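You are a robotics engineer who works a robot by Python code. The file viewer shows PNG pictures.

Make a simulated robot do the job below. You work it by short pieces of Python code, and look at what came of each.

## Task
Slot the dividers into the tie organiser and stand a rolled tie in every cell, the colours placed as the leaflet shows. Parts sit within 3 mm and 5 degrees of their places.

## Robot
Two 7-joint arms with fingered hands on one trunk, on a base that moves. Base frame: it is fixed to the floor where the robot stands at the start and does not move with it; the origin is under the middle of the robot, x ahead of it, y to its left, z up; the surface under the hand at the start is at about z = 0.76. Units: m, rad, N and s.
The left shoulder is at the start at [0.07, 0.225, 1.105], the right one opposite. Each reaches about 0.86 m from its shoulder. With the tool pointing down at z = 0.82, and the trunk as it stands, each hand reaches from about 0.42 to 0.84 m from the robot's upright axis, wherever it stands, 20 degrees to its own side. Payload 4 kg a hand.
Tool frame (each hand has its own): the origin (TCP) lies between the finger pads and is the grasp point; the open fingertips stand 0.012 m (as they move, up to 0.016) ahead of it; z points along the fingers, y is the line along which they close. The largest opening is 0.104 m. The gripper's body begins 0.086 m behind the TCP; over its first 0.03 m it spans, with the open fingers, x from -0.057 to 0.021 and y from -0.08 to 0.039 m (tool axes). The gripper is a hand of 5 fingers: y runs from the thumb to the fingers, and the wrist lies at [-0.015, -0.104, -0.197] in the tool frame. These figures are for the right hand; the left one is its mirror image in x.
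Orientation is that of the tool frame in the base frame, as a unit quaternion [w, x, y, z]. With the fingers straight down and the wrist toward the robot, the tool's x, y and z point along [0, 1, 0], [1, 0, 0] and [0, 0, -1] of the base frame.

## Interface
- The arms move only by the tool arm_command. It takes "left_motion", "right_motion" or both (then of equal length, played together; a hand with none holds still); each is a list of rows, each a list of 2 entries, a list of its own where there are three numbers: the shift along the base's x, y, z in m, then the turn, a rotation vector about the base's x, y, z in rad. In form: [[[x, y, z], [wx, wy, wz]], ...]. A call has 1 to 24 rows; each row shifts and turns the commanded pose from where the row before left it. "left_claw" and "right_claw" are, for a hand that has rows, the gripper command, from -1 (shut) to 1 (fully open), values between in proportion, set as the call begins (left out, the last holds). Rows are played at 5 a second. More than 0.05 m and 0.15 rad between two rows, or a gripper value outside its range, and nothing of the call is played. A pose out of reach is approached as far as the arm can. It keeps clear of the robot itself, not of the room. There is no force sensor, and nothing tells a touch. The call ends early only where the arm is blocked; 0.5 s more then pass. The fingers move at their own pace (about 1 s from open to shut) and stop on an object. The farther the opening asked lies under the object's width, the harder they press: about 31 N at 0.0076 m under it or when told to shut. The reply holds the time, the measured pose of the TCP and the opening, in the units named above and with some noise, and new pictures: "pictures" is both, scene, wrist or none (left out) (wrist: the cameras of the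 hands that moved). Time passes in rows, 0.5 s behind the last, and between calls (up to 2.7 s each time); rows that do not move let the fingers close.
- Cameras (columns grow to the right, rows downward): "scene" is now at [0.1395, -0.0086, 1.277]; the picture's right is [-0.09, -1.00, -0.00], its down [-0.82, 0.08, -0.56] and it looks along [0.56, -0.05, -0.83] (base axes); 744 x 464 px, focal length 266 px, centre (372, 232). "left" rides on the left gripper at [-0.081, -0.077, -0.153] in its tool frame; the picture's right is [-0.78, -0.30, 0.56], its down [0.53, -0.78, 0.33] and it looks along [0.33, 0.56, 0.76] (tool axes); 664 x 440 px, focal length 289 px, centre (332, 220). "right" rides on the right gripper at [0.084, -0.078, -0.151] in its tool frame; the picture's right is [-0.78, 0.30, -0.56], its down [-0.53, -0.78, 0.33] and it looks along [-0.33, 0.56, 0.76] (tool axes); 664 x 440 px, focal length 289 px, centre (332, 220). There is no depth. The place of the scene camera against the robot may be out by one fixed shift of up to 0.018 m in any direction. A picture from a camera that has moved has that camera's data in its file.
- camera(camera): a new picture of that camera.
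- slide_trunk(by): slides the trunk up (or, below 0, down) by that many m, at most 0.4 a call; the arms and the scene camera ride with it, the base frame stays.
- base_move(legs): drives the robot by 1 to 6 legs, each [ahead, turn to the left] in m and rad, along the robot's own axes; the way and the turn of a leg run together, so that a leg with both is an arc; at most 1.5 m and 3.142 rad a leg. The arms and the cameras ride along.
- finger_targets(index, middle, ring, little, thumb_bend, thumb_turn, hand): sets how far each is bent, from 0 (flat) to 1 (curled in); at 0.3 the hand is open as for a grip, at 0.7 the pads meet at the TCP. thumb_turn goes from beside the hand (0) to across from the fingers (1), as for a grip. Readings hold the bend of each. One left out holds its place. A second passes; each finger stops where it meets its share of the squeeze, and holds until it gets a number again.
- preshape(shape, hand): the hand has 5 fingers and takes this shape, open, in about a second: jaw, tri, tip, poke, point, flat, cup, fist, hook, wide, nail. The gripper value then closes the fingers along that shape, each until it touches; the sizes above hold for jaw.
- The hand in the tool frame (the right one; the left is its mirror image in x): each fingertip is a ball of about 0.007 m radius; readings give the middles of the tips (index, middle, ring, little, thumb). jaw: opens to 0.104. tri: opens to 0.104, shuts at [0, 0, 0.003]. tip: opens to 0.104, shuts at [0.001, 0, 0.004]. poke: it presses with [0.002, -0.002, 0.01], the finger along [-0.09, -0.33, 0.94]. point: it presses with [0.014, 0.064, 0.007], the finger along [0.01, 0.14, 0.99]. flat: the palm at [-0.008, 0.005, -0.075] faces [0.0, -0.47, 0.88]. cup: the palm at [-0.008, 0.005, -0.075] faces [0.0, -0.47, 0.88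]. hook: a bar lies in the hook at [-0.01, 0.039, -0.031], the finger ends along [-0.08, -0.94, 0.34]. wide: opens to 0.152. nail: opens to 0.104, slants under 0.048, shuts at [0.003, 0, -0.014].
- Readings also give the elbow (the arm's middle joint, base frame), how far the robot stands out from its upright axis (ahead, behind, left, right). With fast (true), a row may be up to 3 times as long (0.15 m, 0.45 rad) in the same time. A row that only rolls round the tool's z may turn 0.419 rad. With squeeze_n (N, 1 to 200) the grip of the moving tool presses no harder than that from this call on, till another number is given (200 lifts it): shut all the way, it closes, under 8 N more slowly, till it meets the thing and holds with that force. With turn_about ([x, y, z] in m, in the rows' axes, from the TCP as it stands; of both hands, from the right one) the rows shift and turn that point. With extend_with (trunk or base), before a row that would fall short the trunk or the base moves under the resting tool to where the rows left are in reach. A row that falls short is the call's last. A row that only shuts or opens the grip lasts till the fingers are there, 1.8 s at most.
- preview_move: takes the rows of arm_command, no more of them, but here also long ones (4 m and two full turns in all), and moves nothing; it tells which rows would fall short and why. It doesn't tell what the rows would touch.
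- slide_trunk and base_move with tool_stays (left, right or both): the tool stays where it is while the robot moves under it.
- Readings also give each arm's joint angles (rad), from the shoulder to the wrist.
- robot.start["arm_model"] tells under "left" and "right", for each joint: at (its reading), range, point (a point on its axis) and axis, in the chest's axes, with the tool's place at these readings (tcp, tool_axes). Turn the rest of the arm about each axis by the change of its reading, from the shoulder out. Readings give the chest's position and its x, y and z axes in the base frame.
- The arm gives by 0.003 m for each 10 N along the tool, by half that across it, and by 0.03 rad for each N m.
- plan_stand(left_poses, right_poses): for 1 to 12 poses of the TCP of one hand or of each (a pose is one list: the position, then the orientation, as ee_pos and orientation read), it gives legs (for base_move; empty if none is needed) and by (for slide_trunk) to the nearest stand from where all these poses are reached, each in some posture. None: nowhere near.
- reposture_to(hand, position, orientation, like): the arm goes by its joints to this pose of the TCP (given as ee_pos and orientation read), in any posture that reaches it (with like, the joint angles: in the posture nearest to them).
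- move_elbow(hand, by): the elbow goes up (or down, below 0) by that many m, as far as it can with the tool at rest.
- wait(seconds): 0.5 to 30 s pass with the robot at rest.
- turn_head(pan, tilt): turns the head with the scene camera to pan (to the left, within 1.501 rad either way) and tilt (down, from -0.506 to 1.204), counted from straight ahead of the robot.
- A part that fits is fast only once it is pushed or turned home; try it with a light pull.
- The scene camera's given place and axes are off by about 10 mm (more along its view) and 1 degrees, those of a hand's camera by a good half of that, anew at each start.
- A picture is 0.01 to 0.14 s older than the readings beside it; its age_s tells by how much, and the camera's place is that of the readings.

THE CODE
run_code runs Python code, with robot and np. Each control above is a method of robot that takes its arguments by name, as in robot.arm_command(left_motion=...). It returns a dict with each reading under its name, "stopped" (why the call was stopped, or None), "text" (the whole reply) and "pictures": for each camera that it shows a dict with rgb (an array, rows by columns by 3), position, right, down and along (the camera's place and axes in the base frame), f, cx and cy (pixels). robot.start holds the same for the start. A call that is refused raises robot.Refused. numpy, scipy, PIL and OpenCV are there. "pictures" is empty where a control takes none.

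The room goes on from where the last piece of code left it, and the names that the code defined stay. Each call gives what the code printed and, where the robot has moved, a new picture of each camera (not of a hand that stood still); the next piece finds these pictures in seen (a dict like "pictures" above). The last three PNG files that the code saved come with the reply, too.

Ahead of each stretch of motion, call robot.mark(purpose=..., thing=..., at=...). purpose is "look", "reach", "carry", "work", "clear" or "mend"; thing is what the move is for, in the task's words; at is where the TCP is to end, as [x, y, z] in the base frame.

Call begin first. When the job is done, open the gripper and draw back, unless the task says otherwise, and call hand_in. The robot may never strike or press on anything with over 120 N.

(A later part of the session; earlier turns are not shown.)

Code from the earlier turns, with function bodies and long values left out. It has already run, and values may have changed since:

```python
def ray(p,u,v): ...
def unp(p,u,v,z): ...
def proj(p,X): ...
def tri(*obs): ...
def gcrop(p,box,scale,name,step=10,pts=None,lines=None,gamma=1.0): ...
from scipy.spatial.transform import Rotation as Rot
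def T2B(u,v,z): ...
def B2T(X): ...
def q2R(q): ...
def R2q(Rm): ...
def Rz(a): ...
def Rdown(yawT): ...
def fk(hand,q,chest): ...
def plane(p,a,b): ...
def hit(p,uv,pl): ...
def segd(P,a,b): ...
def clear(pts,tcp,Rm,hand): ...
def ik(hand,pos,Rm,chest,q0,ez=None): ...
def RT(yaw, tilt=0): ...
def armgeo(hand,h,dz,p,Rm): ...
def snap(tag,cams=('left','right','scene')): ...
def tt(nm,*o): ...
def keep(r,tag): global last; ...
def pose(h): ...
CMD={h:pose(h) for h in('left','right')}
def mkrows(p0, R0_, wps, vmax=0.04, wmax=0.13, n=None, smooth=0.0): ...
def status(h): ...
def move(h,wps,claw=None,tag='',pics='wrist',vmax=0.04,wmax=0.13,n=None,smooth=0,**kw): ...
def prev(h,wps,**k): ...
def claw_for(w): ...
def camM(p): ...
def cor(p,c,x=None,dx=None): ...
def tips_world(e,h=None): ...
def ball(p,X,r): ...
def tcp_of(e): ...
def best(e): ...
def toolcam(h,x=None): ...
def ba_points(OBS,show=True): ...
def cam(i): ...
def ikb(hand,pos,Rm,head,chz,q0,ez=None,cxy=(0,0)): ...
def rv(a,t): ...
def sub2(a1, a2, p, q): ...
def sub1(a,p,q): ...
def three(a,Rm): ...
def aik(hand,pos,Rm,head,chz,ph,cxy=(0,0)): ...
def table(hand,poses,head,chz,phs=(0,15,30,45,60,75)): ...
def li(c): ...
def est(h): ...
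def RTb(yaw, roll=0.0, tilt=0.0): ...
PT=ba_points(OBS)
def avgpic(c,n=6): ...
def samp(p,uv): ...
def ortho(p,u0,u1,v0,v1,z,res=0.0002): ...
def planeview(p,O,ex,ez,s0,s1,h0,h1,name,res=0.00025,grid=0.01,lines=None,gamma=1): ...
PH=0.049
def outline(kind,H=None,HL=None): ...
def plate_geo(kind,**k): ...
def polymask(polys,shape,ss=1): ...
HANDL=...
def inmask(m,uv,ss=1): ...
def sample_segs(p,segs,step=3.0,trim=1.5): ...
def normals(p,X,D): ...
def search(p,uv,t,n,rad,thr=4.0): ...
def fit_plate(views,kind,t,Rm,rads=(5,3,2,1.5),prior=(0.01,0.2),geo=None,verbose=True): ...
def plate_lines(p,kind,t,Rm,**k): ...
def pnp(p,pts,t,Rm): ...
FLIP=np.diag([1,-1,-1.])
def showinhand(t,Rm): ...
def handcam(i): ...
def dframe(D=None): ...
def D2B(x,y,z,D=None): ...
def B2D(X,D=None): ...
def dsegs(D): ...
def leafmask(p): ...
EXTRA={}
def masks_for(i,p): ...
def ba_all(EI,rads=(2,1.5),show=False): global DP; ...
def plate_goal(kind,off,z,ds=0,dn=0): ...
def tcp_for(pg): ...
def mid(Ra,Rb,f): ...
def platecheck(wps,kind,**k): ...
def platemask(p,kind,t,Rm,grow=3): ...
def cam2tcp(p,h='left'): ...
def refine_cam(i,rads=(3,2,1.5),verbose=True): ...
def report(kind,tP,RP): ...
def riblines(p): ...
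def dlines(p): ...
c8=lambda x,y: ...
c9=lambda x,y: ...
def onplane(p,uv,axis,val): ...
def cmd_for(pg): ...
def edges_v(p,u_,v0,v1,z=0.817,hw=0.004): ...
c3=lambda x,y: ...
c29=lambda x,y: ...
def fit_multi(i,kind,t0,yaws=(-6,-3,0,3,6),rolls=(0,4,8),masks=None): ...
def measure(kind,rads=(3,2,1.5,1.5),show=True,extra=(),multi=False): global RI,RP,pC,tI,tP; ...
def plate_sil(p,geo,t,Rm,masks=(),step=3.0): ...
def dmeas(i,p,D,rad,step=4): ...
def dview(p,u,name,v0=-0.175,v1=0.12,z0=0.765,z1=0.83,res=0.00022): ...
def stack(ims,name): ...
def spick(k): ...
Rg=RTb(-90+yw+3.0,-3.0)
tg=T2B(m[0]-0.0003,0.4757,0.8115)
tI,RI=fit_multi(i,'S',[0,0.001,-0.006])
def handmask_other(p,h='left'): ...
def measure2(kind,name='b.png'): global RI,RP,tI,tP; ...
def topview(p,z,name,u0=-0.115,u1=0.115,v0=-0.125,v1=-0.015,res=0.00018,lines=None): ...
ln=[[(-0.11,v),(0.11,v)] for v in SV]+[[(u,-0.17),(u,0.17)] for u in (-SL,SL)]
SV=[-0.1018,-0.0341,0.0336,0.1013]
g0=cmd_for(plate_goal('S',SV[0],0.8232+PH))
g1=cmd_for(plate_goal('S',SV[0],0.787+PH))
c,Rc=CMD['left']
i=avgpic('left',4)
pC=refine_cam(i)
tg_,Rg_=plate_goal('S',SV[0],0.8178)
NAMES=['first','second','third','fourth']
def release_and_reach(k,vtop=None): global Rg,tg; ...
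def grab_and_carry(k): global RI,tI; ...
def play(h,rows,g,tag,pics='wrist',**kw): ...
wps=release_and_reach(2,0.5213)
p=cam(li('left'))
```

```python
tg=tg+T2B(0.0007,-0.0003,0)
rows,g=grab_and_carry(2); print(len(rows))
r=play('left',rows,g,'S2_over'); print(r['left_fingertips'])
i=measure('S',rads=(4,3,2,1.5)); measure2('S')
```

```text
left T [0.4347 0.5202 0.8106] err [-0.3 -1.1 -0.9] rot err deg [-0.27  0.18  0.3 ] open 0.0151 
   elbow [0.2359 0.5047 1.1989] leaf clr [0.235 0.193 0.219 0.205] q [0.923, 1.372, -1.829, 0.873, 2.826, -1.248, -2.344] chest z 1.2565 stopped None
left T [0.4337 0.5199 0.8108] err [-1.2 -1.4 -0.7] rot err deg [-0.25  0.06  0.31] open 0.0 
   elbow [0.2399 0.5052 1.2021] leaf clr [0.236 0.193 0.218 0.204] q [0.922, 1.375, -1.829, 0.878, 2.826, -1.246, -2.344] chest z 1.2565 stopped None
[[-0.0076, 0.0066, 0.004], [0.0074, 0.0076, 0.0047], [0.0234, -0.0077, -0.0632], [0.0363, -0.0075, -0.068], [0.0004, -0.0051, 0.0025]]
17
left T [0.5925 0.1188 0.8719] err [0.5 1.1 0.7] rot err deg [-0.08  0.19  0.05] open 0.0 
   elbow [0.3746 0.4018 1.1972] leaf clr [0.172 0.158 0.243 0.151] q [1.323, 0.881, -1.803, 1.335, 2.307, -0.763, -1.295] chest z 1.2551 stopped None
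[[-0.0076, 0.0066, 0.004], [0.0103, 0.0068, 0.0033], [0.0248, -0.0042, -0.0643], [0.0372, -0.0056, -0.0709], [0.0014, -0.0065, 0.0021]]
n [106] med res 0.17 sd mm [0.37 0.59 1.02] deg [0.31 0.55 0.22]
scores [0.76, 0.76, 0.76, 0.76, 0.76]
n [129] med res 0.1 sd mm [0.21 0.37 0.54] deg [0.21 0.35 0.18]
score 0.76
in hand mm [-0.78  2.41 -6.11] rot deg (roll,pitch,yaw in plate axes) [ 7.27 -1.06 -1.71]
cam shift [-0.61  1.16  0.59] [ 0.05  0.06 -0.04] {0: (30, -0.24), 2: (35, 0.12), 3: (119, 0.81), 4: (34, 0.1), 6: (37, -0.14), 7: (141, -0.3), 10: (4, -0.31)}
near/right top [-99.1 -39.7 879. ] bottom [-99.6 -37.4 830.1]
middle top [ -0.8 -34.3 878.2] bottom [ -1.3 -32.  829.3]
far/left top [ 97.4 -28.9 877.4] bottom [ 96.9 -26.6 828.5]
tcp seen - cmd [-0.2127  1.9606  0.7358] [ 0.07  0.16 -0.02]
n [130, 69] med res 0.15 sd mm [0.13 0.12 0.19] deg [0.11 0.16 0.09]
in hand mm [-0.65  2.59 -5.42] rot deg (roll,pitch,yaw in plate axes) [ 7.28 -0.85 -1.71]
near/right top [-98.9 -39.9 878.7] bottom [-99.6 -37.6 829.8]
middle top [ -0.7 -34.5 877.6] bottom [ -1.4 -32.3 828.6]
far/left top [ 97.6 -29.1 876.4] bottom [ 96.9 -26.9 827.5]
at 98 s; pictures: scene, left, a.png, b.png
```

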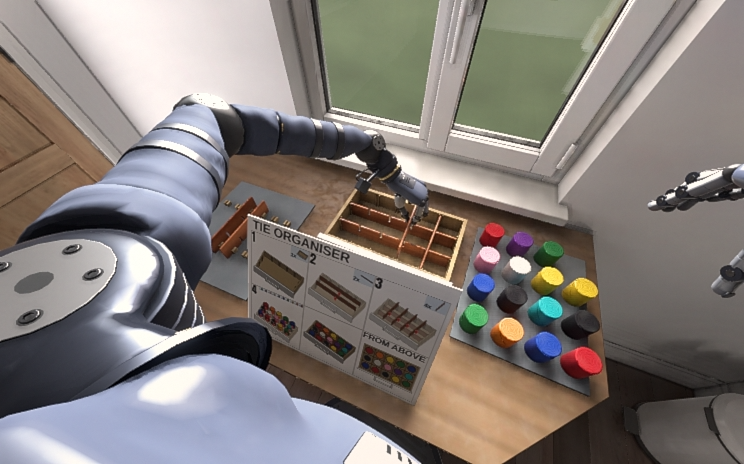

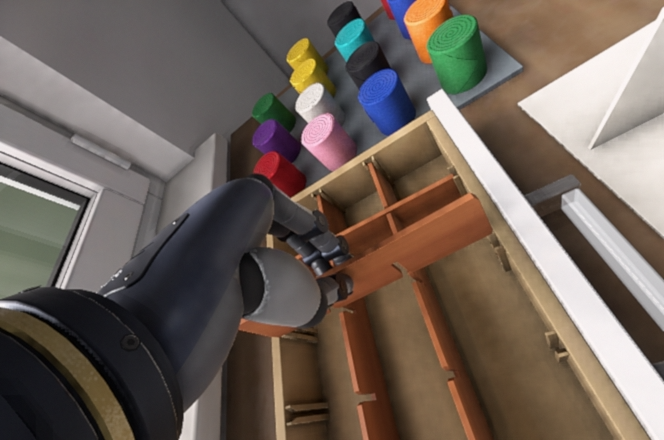

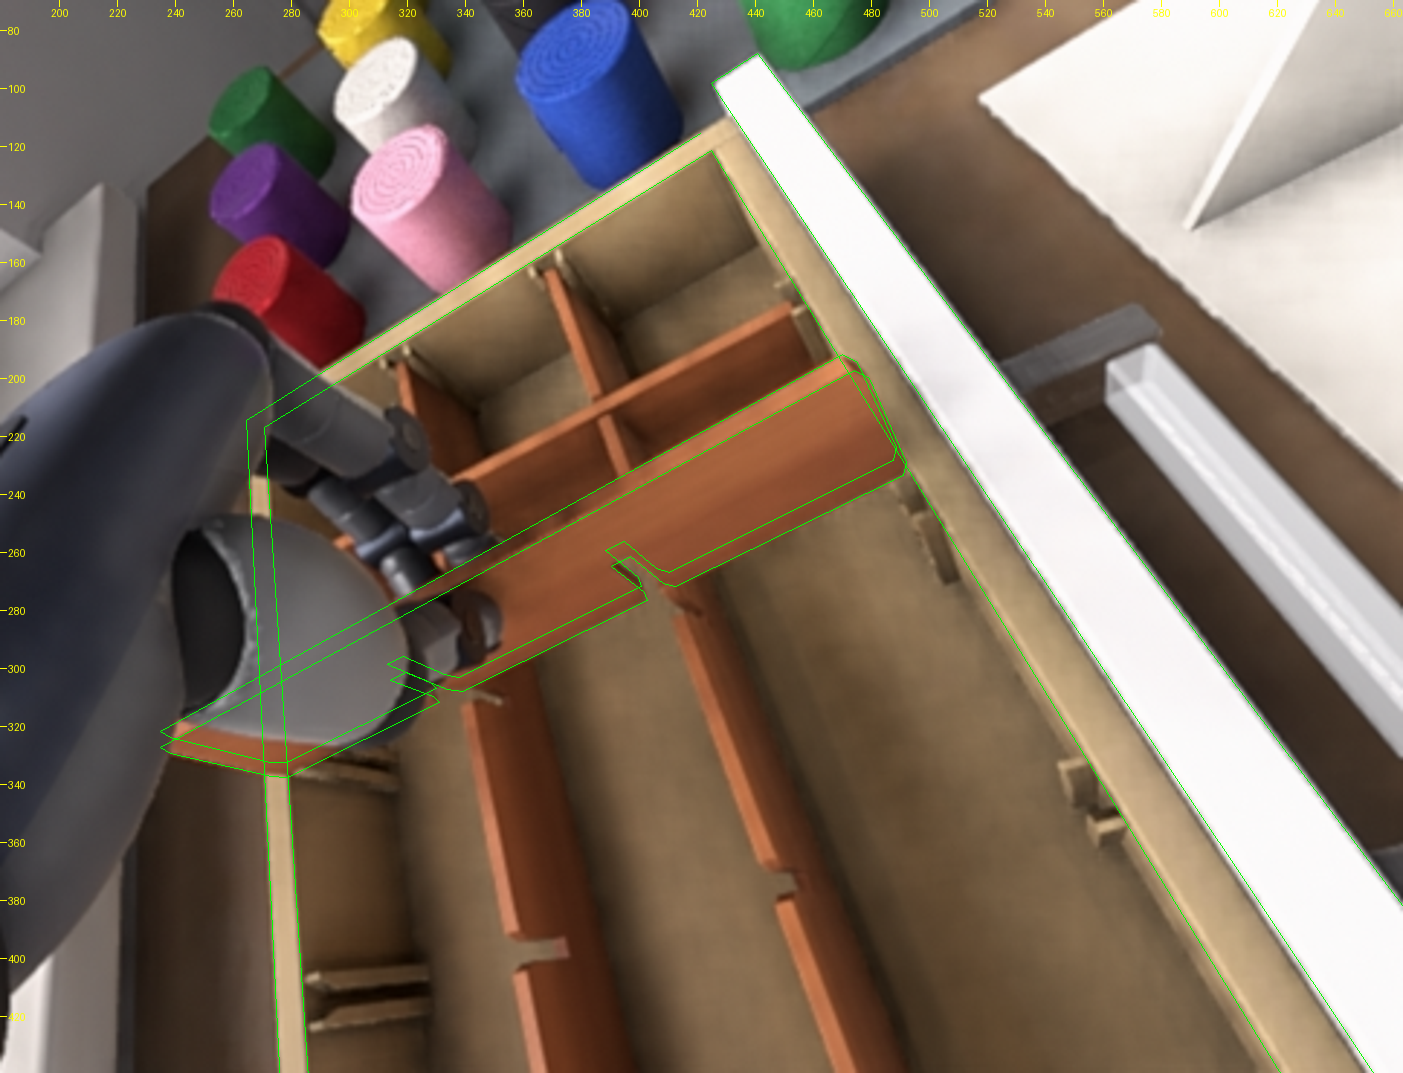

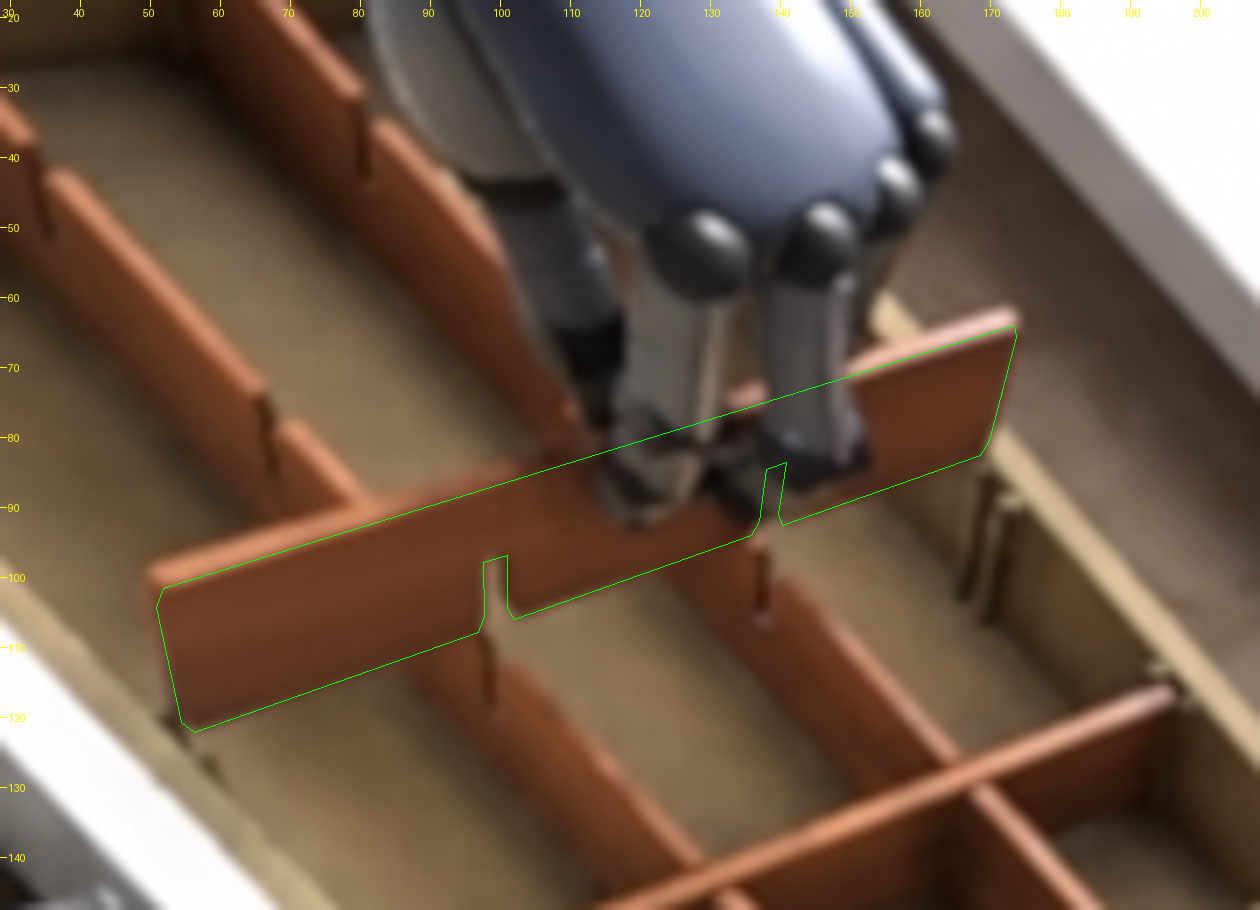

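```python
g=cmd_for(plate_goal('S',SV[1],0.8252+PH))
r=move('left',[g],tag='S2_al',n=3); print(r['left_fingertips'])
i=measure('S',show=False); measure2('S')
_=topview(pC,0.8178,'a.png',lines=ln,v0=SV[1]-0.025,v1=SV[1]+0.085)
```

```text
left T [0.5921 0.1159 0.8691] err [-0.6 -1.8  1.3] rot err deg [-0.22  0.12  0.31] open 0.0 
   elbow [0.374  0.3991 1.1816] leaf clr [0.161 0.149 0.247 0.154] q [1.269, 0.876, -1.742, 1.288, 2.367, -0.81, -1.419] chest z 1.2551 stopped None
[[-0.0076, 0.0066, 0.004], [0.0103, 0.0068, 0.0033], [0.0248, -0.0042, -0.0643], [0.0372, -0.0056, -0.0709], [0.0014, -0.0065, 0.0021]]
n [130] med res 0.08 sd mm [0.22 0.42 0.57] deg [0.23 0.42 0.21]
score 0.78
in hand mm [-0.75  2.38 -6.17] rot deg (roll,pitch,yaw in plate axes) [ 7.29 -1.   -1.69]
cam shift [0.09 1.78 0.05] [ 0.    0.05 -0.27] {0: (33, -0.23), 2: (32, 0.14), 3: (119, 0.42), 4: (37, 0.16), 6: (33, -0.23), 7: (136, -0.22), 10: (4, -0.53)}
near/right top [-98.5 -35.3 874.8] bottom [-98.4 -35.5 825.8]
middle top [ -0.1 -35.1 875.1] bottom [  0.  -35.3 826.1]
far/left top [ 98.3 -34.9 875.4] bottom [ 98.4 -35.1 826.4]
tcp seen - cmd [-0.137   0.6991  0.8   ] [-0.18  0.14  0.05]
n [130, 77] med res 0.12 sd mm [0.1  0.08 0.16] deg [0.11 0.13 0.05]
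in hand mm [-0.72  2.44 -6.02] rot deg (roll,pitch,yaw in plate axes) [ 7.28 -1.02 -1.67]
near/right top [-98.5 -35.4 874.6] bottom [-98.3 -35.6 825.6]
middle top [ -0.1 -35.1 874.9] bottom [  0.1 -35.4 825.9]
far/left top [ 98.3 -34.9 875.3] bottom [ 98.5 -35.2 826.3]
at 99 s; pictures: scene, b.png, a.png
```

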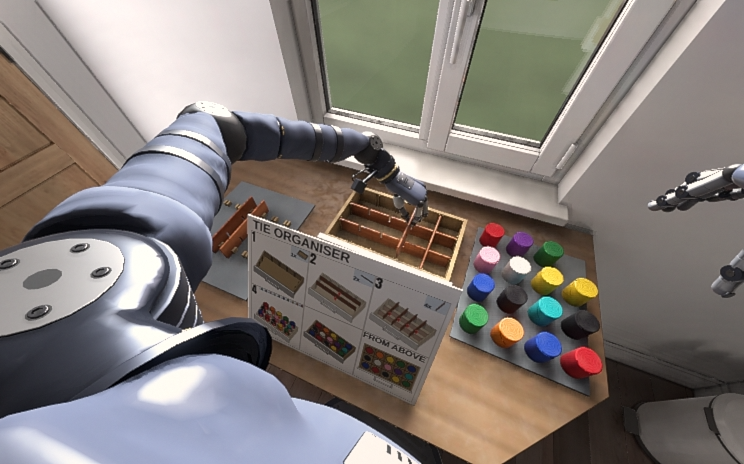

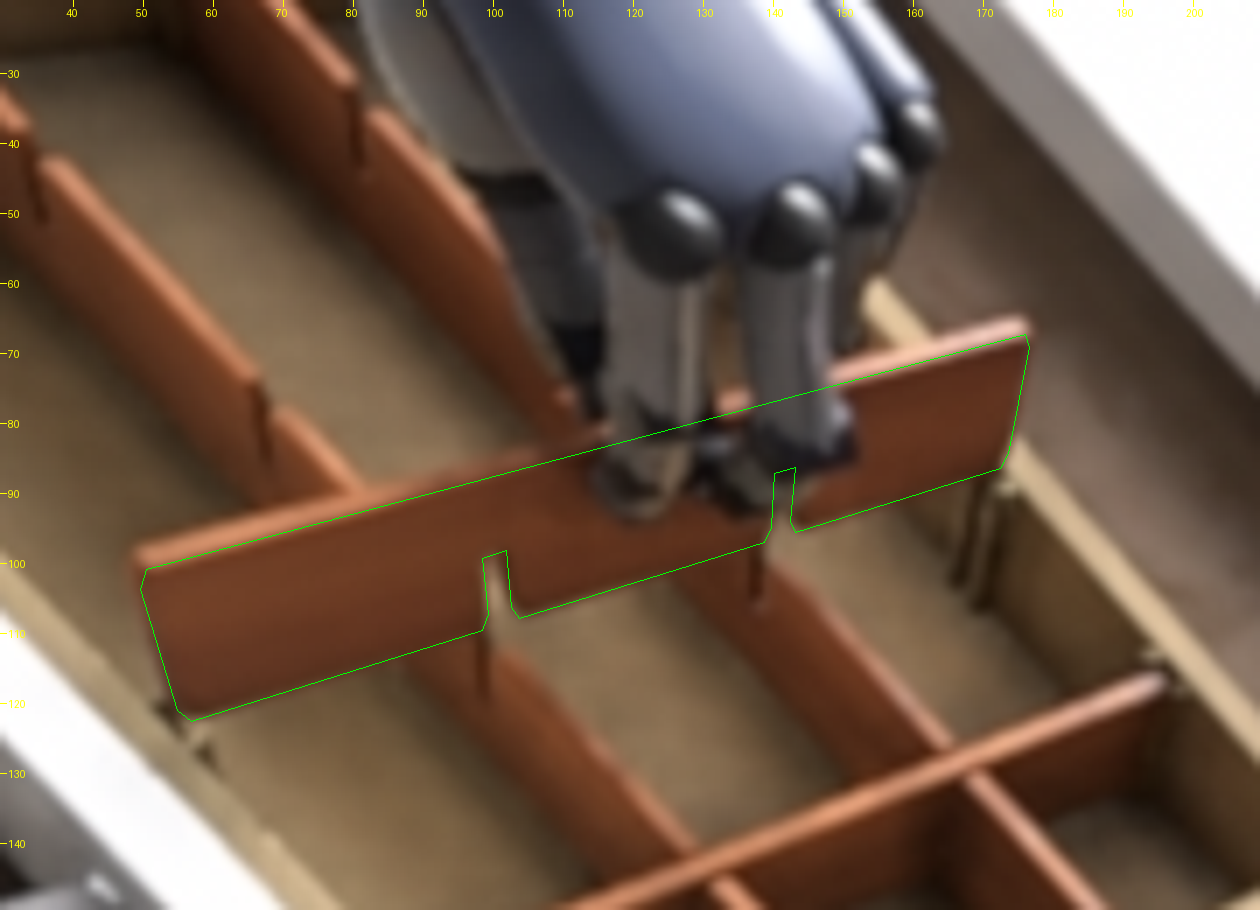

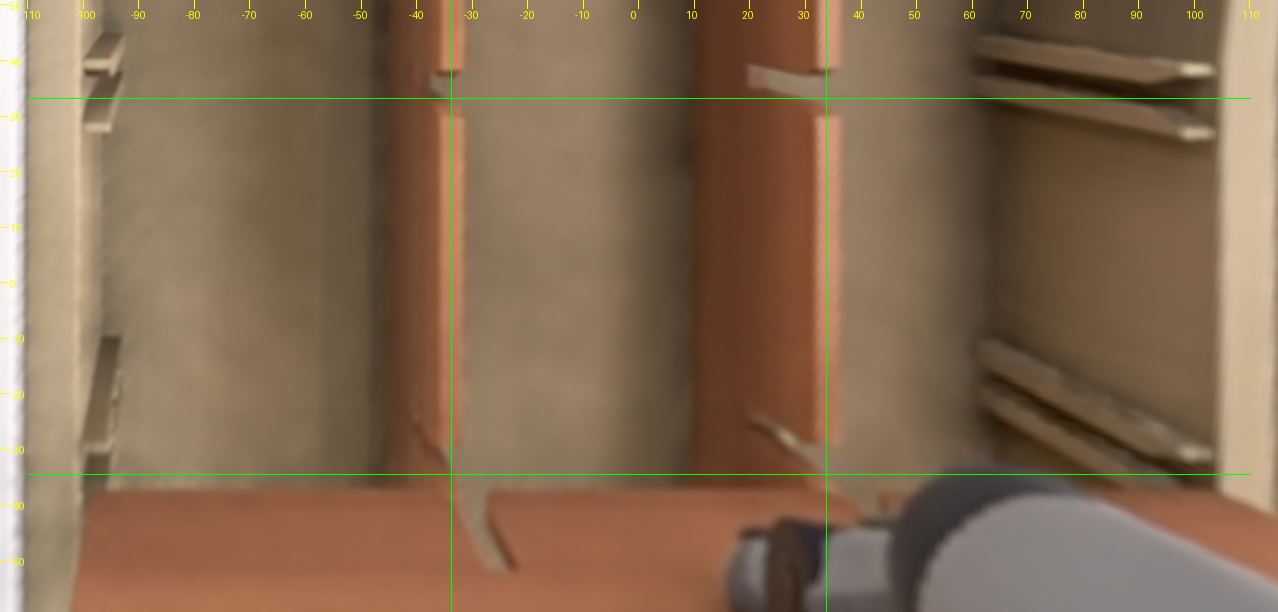

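```python
SV[1]=-0.0339
def insert(k):
    g0=cmd_for(plate_goal('S',SV[k-1],0.8242+PH)); g1=cmd_for(plate_goal('S',SV[k-1],0.787+PH))
    e0=est('left')[0][2]-CMD['left'][0][2]
    rows=mkrows(*CMD['left'],[g0],n=2)+mkrows(*g0,[g1],vmax=0.0065)
    r=play('left',rows,g1,'in1'); i=li('left'); hc=handcam(i)
    X,uv,tt_,n=plate_sil(hc,plate_geo('S'),tI,RI,[HANDL]); m_,ok=search(hc,uv,tt_,n,1.5); sc=float(np.mean(ok*np.exp(-(((m_-uv)*n).sum(1)/0.7)**2)))
    give=est('left')[0][2]-CMD['left'][0][2]-e0; print('same pose score',round(sc,2),'give mm',round(give*1000,1))
    gcrop(hc,(220,120,560,400),4,'b.png',20,lines=plate_lines(hc,'S',tI,RI)[:1])
    return sc>0.5 and give<0.002
def home(k):
    c,Rc=CMD['left']; robot.mark(purpose='work',thing=NAMES[k-1]+' short divider',at=(c-[0,0,0.0198]).tolist())
    r=move('left',[(c-[0,0,0.0198],Rc)],tag='home',vmax=0.0065)
    i=avgpic('left',3); EXTRA[i]=[platemask(handcam(i),'S',tI,RI,6)]; pC=refine_cam(i)
    gcrop(pC,(220,120,560,400),4,'a.png',20,lines=plate_lines(pC,'S',*plate_goal('S',SV[k-1],0.8178))[:1])
if insert(2): home(2)
```

```text
left T [0.5921 0.1184 0.8295] err [-0.7 -0.7  0.6] rot err deg [-0.15 -0.01  0.31] open 0.0 
   elbow [0.3755 0.3853 1.1619] leaf clr [0.14  0.127 0.25  0.162] q [1.197, 0.826, -1.742, 1.194, 2.409, -0.798, -1.511] chest z 1.2535 stopped None
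same pose score 0.64 give mm -0.2
left T [0.591  0.118  0.8103] err [-1.8 -1.1  1.2] rot err deg [-0.15 -0.01  0.31] open 0.0 
   elbow [0.3743 0.3788 1.1501] leaf clr [0.128 0.117 0.253 0.168] q [1.15, 0.798, -1.717, 1.141, 2.416, -0.799, -1.553] chest z 1.2535 stopped None
cam shift [0.78 0.23 0.6 ] [ 0.07 -0.    0.08] {0: (22, -0.1), 2: (47, 0.2), 4: (16, 0.18), 6: (48, -0.27), 10: (5, -0.62)}
at 103 s; pictures: scene, left, b.png, a.png
```

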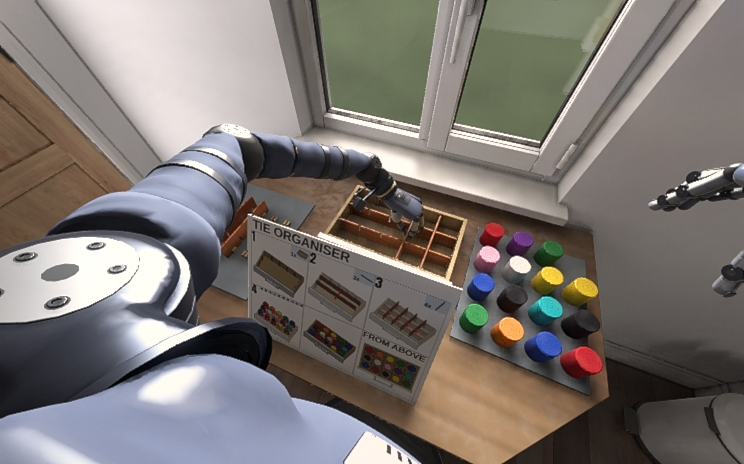

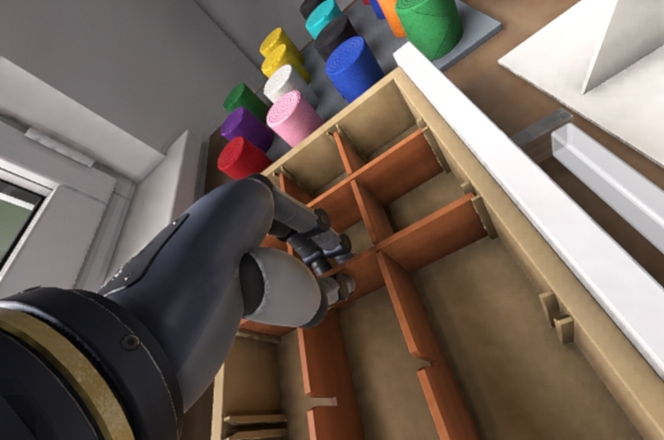

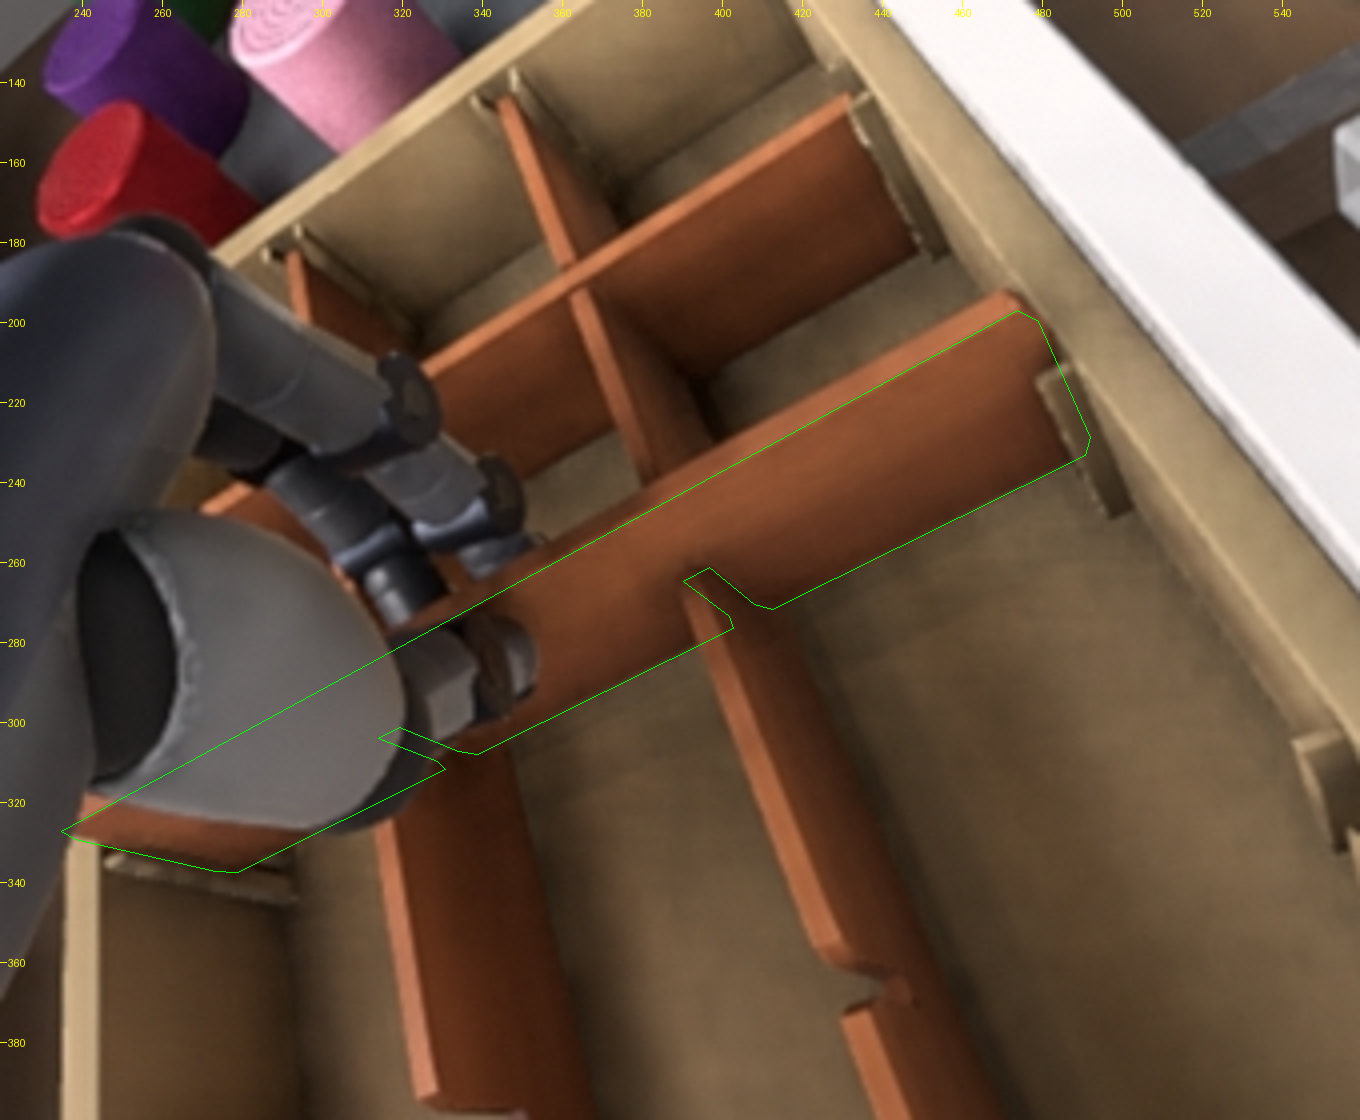

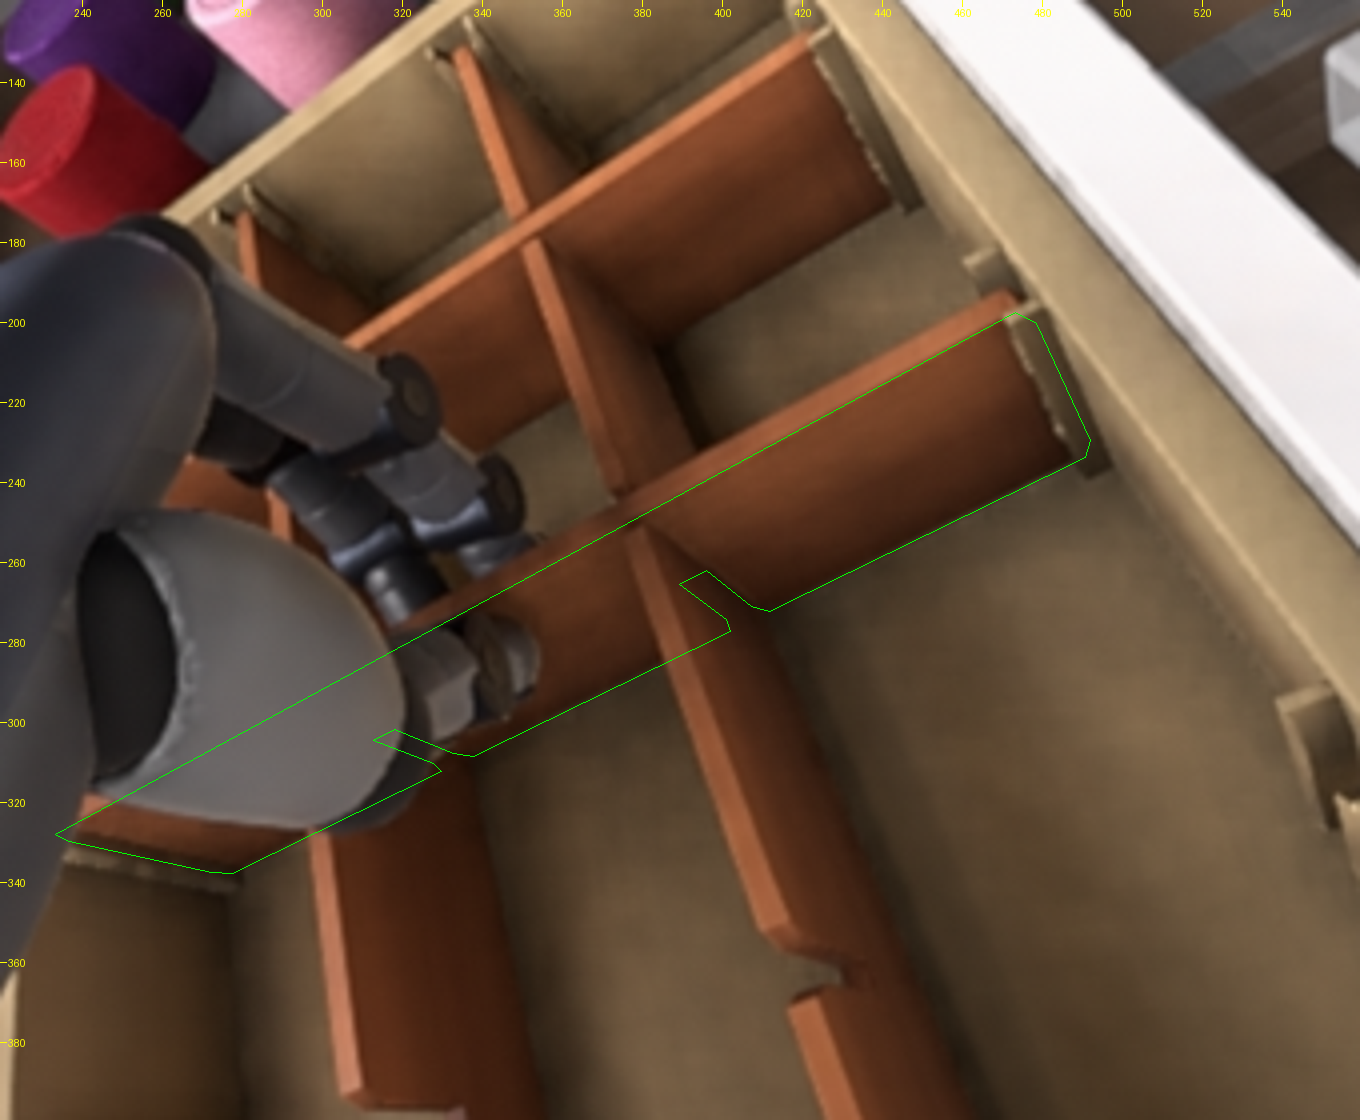

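```python
PT['S4f']=PT['S4n']+(PT['S3f']-PT['S3n'])
for k,chzs in ((3,(1.254,1.2)),(4,(1.254,1.19,1.15))):
    m,yw=spick(k)
    for chz in chzs:
        for rl,tl in ((-3,0),(0,0),(-2,6)):
            Rq=RTb(-90+yw+4,rl,tl)
            for z in (0.8115,):
                print(k,chz,rl,tl,m.round(4),B2T(Rq[:,2]).round(2),[(ph,q.round(2).tolist(),cl[:2].round(2).tolist(),round(cc,3)) for ph in (0,25) for q,mg,cl,cc,E in aik('left',T2B(m[0],m[1],z),Rq,-0.524,chz,ph) if q[5]<0])
```

```text
3 1.254 -3 0 [0.4335 0.5672 0.8165] [ 0.   -0.05 -1.  ] [(0, [0.29, 1.16, -0.43, 0.52, 2.02, -1.6, -2.26], [0.18, 0.17], np.float64(0.084)), (25, [0.49, 1.24, -1.03, 0.52, 2.44, -1.51, -2.33], [0.19, 0.18], np.float64(0.089))]
3 1.254 0 0 [0.4335 0.5672 0.8165] [ 0.  0. -1.] [(0, [0.17, 1.18, -0.32, 0.65, 1.98, -1.54, -2.19], [0.2, 0.18], np.float64(0.083)), (25, [0.42, 1.29, -0.97, 0.65, 2.4, -1.43, -2.28], [0.21, 0.19], np.float64(0.09))]
3 1.254 -2 6 [0.4335 0.5672 0.8165] [ 0.11 -0.02 -0.99] [(0, [0.0, 1.18, -0.15, 0.72, 2.05, -1.49, -2.26], [0.22, 0.19], np.float64(0.088)), (25, [0.2, 1.31, -0.75, 0.72, 2.47, -1.37, -2.36], [0.23, 0.2], np.float64(0.096))]
3 1.2 -3 0 [0.4335 0.5672 0.8165] [ 0.   -0.05 -1.  ] [(0, [0.05, 1.26, -0.17, 0.76, 2.05, -1.62, -2.12], [0.2, 0.19], np.float64(0.074)), (25, [0.39, 1.4, -0.91, 0.76, 2.46, -1.49, -2.22], [0.21, 0.2], np.float64(0.085))]
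3 1.2 0 0 [0.4335 0.5672 0.8165] [ 0.  0. -1.] [(0, [-0.06, 1.27, -0.08, 0.85, 2.01, -1.57, -2.07], [0.21, 0.19], np.float64(0.074)), (25, [0.29, 1.43, -0.82, 0.85, 2.42, -1.42, -2.18], [0.22, 0.2], np.float64(0.085))]
3 1.2 -2 6 [0.4335 0.5672 0.8165] [ 0.11 -0.02 -0.99] [(0, [-0.25, 1.26, 0.12, 0.9, 2.07, -1.51, -2.14], [0.22, 0.21], np.float64(0.081)), (25, [-0.15, 1.44, -0.38, 0.9, 2.48, -1.37, -2.27], [0.23, 0.21], np.float64(0.092))]
4 1.254 -3 0 [0.4327 0.614  0.8143] [ 0.   -0.05 -1.  ] []
4 1.254 0 0 [0.4327 0.614  0.8143] [ 0.  0. -1.] []
4 1.254 -2 6 [0.4327 0.614  0.8143] [ 0.11 -0.02 -0.99] []
4 1.19 -3 0 [0.4327 0.614  0.8143] [ 0.   -0.05 -1.  ] []
4 1.19 0 0 [0.4327 0.614  0.8143] [ 0.  0. -1.] [(0, [0.47, 1.25, -0.55, 0.44, 2.0, -1.71, -2.28], [0.17, 0.17], np.float64(0.081)), (25, [0.71, 1.31, -1.21, 0.44, 2.42, -1.63, -2.34], [0.17, 0.17], np.float64(0.086))]
4 1.19 -2 6 [0.4327 0.614  0.8143] [ 0.11 -0.02 -0.99] [(0, [0.21, 1.28, -0.3, 0.54, 2.07, -1.66, -2.32], [0.19, 0.19], np.float64(0.085)), (25, [0.48, 1.37, -0.98, 0.54, 2.49, -1.57, -2.4], [0.19, 0.2], np.float64(0.091))]
4 1.15 -3 0 [0.4327 0.614  0.8143] [ 0.   -0.05 -1.  ] [(0, [0.51, 1.31, -0.57, 0.46, 2.05, -1.79, -2.25], [0.16, 0.17], np.float64(0.076)), (25, [0.84, 1.36, -1.33, 0.46, 2.47, -1.71, -2.32], [0.17, 0.17], np.float64(0.081))]
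4 1.15 0 0 [0.4327 0.614  0.8143] [ 0.  0. -1.] [(0, [0.3, 1.34, -0.38, 0.6, 2.03, -1.73, -2.18], [0.18, 0.18], np.float64(0.074)), (25, [0.8, 1.43, -1.29, 0.6, 2.44, -1.62, -2.26], [0.18, 0.19], np.float64(0.081))]
4 1.15 -2 6 [0.4327 0.614  0.8143] [ 0.11 -0.02 -0.99] [(0, [-0.01, 1.35, -0.07, 0.67, 2.1, -1.67, -2.23], [0.19, 0.2], np.float64(0.079)), (25, [0.39, 1.47, -0.88, 0.67, 2.5, -1.56, -2.33], [0.2, 0.21], np.float64(0.087))]
at 103 s; pictures: none, as the robot has not moved
```

```python
wps=release_and_reach(3,0.5672)
m,yw=spick(3); Rg=RTb(-90+yw+3.0,-1.0); tg=T2B(0.4345,0.5672,0.8115)
wps=[wps[0],(wps[1][0],mid(CMD['left'][1],Rg,0.4)),(T2B(0.535,0.44,0.885),Rg),(T2B(0.45,0.56,0.875),Rg),(tg+[0,0,0.028],Rg)]
prev('left',wps+[(tg,Rg)],smooth=1,vmax=0.042,wmax=0.13)
r=move('left',wps,tag='S3_hover',smooth=1,vmax=0.042,wmax=0.13)
p=cam(li('left'))
for u_ in (0.36,0.39): print(u_,edges_v(p,u_,0.55,0.63))
print(B2T(est('left')[0]))
```

```text
left T [0.5914 0.1185 0.8099] err [-1.4 -0.6  0.5] rot err deg [-0.17  0.09  0.19] open 0.0157 
   elbow [0.3765 0.3805 1.1486] leaf clr [0.126 0.115 0.253 0.169] q [1.148, 0.796, -1.717, 1.138, 2.416, -0.801, -1.553] chest z 1.2525 stopped None
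every row is in reach
left fingertips at the last pose, as now bent (base frame): [[0.58, 0.385, 0.808], [0.597, 0.381, 0.808], [0.619, 0.399, 0.866], [0.629, 0.398, 0.874], [0.596, 0.412, 0.808]]
left T [0.433  0.5688 0.8404] err [-1.5  1.6  0.9] rot err deg [-0.33  0.27  0.02] open 0.0157 
   elbow [0.2398 0.5074 1.199 ] leaf clr [0.233 0.212 0.238 0.248] q [0.927, 1.374, -1.759, 0.707, 2.742, -1.408, -2.354] chest z 1.2524 stopped None
0.36 [(0.6254, 8.6), (0.6236, -3.4), (0.6218, -1.9), (0.6191, 4.7), (0.6135, -2.7), (0.6096, -7.6), (0.589, 1.7), (0.5859, 2.4), (0.5679, 1.6), (0.5636, -6.4)]
0.39 [(0.6208, 2.9), (0.6181, 5.5), (0.6141, -3.1), (0.6102, -5.8), (0.5775, 2.1), (0.5642, -4.7)]
[0.4338 0.569  0.8397]
at 108 s; pictures: scene, left
```

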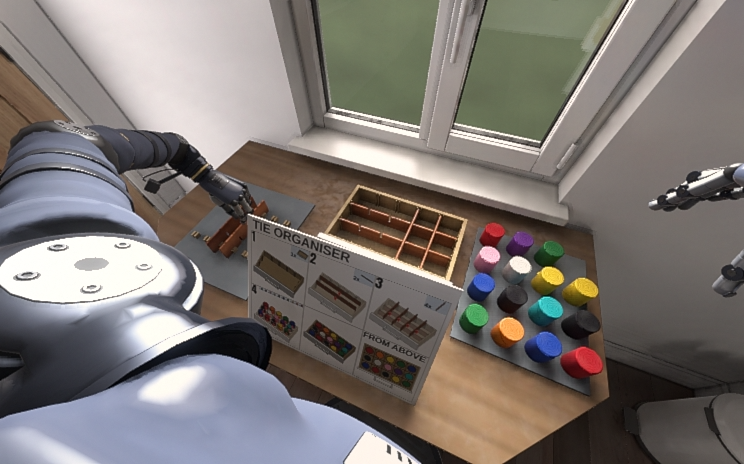

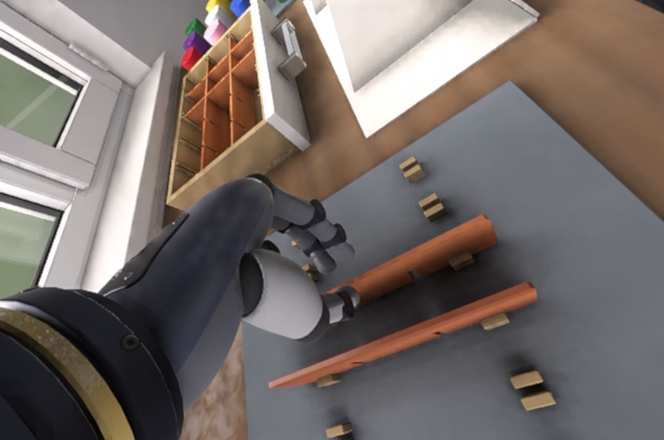

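```python
rows,g=grab_and_carry(3); print(len(rows))
r=play('left',rows,g,'S3_over'); print(r['left_fingertips'])
i=measure('S',rads=(4,3,2,1.5)); measure2('S')
```

```text
left T [0.4325 0.5672 0.8115] err [-2.  0.  0.] rot err deg [-0.33  0.27  0.02] open 0.0157 
   elbow [0.2512 0.497  1.1742] leaf clr [0.207 0.19  0.247 0.248] q [0.785, 1.295, -1.646, 0.6, 2.751, -1.419, -2.395] chest z 1.2523 stopped None
left T [0.4326 0.5667 0.8118] err [-1.9 -0.5  0.3] rot err deg [-0.46  0.36  0.02] open 0.0001 
   elbow [0.2515 0.4965 1.1745] leaf clr [0.207 0.189 0.247 0.248] q [0.787, 1.295, -1.646, 0.6, 2.751, -1.421, -2.393] chest z 1.2524 stopped None
[[-0.0088, 0.0037, 0.0039], [0.009, 0.0052, 0.0041], [0.0239, -0.0067, -0.0632], [0.0362, -0.0076, -0.0677], [0.0008, -0.0072, 0.0013]]
16
left T [0.5919 0.1846 0.8699] err [-1.  -0.8 -1.3] rot err deg [-0.06  0.08  0.05] open 0.0001 
   elbow [0.3416 0.4296 1.1715] leaf clr [0.15  0.129 0.244 0.152] q [1.122, 0.993, -1.499, 1.286, 2.192, -0.937, -1.363] chest z 1.2544 stopped None
[[-0.0088, 0.0037, 0.0039], [0.009, 0.0052, 0.0041], [0.0253, -0.003, -0.0664], [0.0375, -0.0053, -0.0699], [0.0003, -0.0085, 0.0021]]
n [129] med res 0.12 sd mm [0.24 0.41 0.72] deg [0.22 0.43 0.21]
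score 0.76
in hand mm [-0.6  -0.03 -5.97] rot deg (roll,pitch,yaw in plate axes) [ 4.65 -0.86 -3.35]
cam shift [-0.03  0.53  0.65] [ 0.18  0.03 -0.1 ] {0: (22, -0.25), 2: (50, 0.21), 3: (129, 0.66), 4: (24, 0.12), 6: (50, -0.28), 7: (177, -0.16), 10: (3, -0.32)}
near/right top [-100.2   32.2  876.7] bottom [-100.6   32.3  827.7]
middle top [ -1.8  34.7 875.9] bottom [ -2.3  34.8 826.9]
far/left top [ 96.5  37.2 875.1] bottom [ 96.1  37.3 826.1]
tcp seen - cmd [-1.221  0.798 -1.246] [ 0.17  0.07 -0.08]
n [129, 98] med res 0.17 sd mm [0.12 0.08 0.14] deg [0.1  0.13 0.06]
in hand mm [-0.46 -0.12 -6.17] rot deg (roll,pitch,yaw in plate axes) [ 4.53 -0.71 -3.43]
near/right top [-100.1   32.4  877.2] bottom [-100.6   32.4  828.2]
middle top [ -1.7  34.8 876.1] bottom [ -2.2  34.8 827.1]
far/left top [ 96.7  37.1 875. ] bottom [ 96.1  37.1 826. ]
at 115 s; pictures: scene, left, a.png, b.png
```

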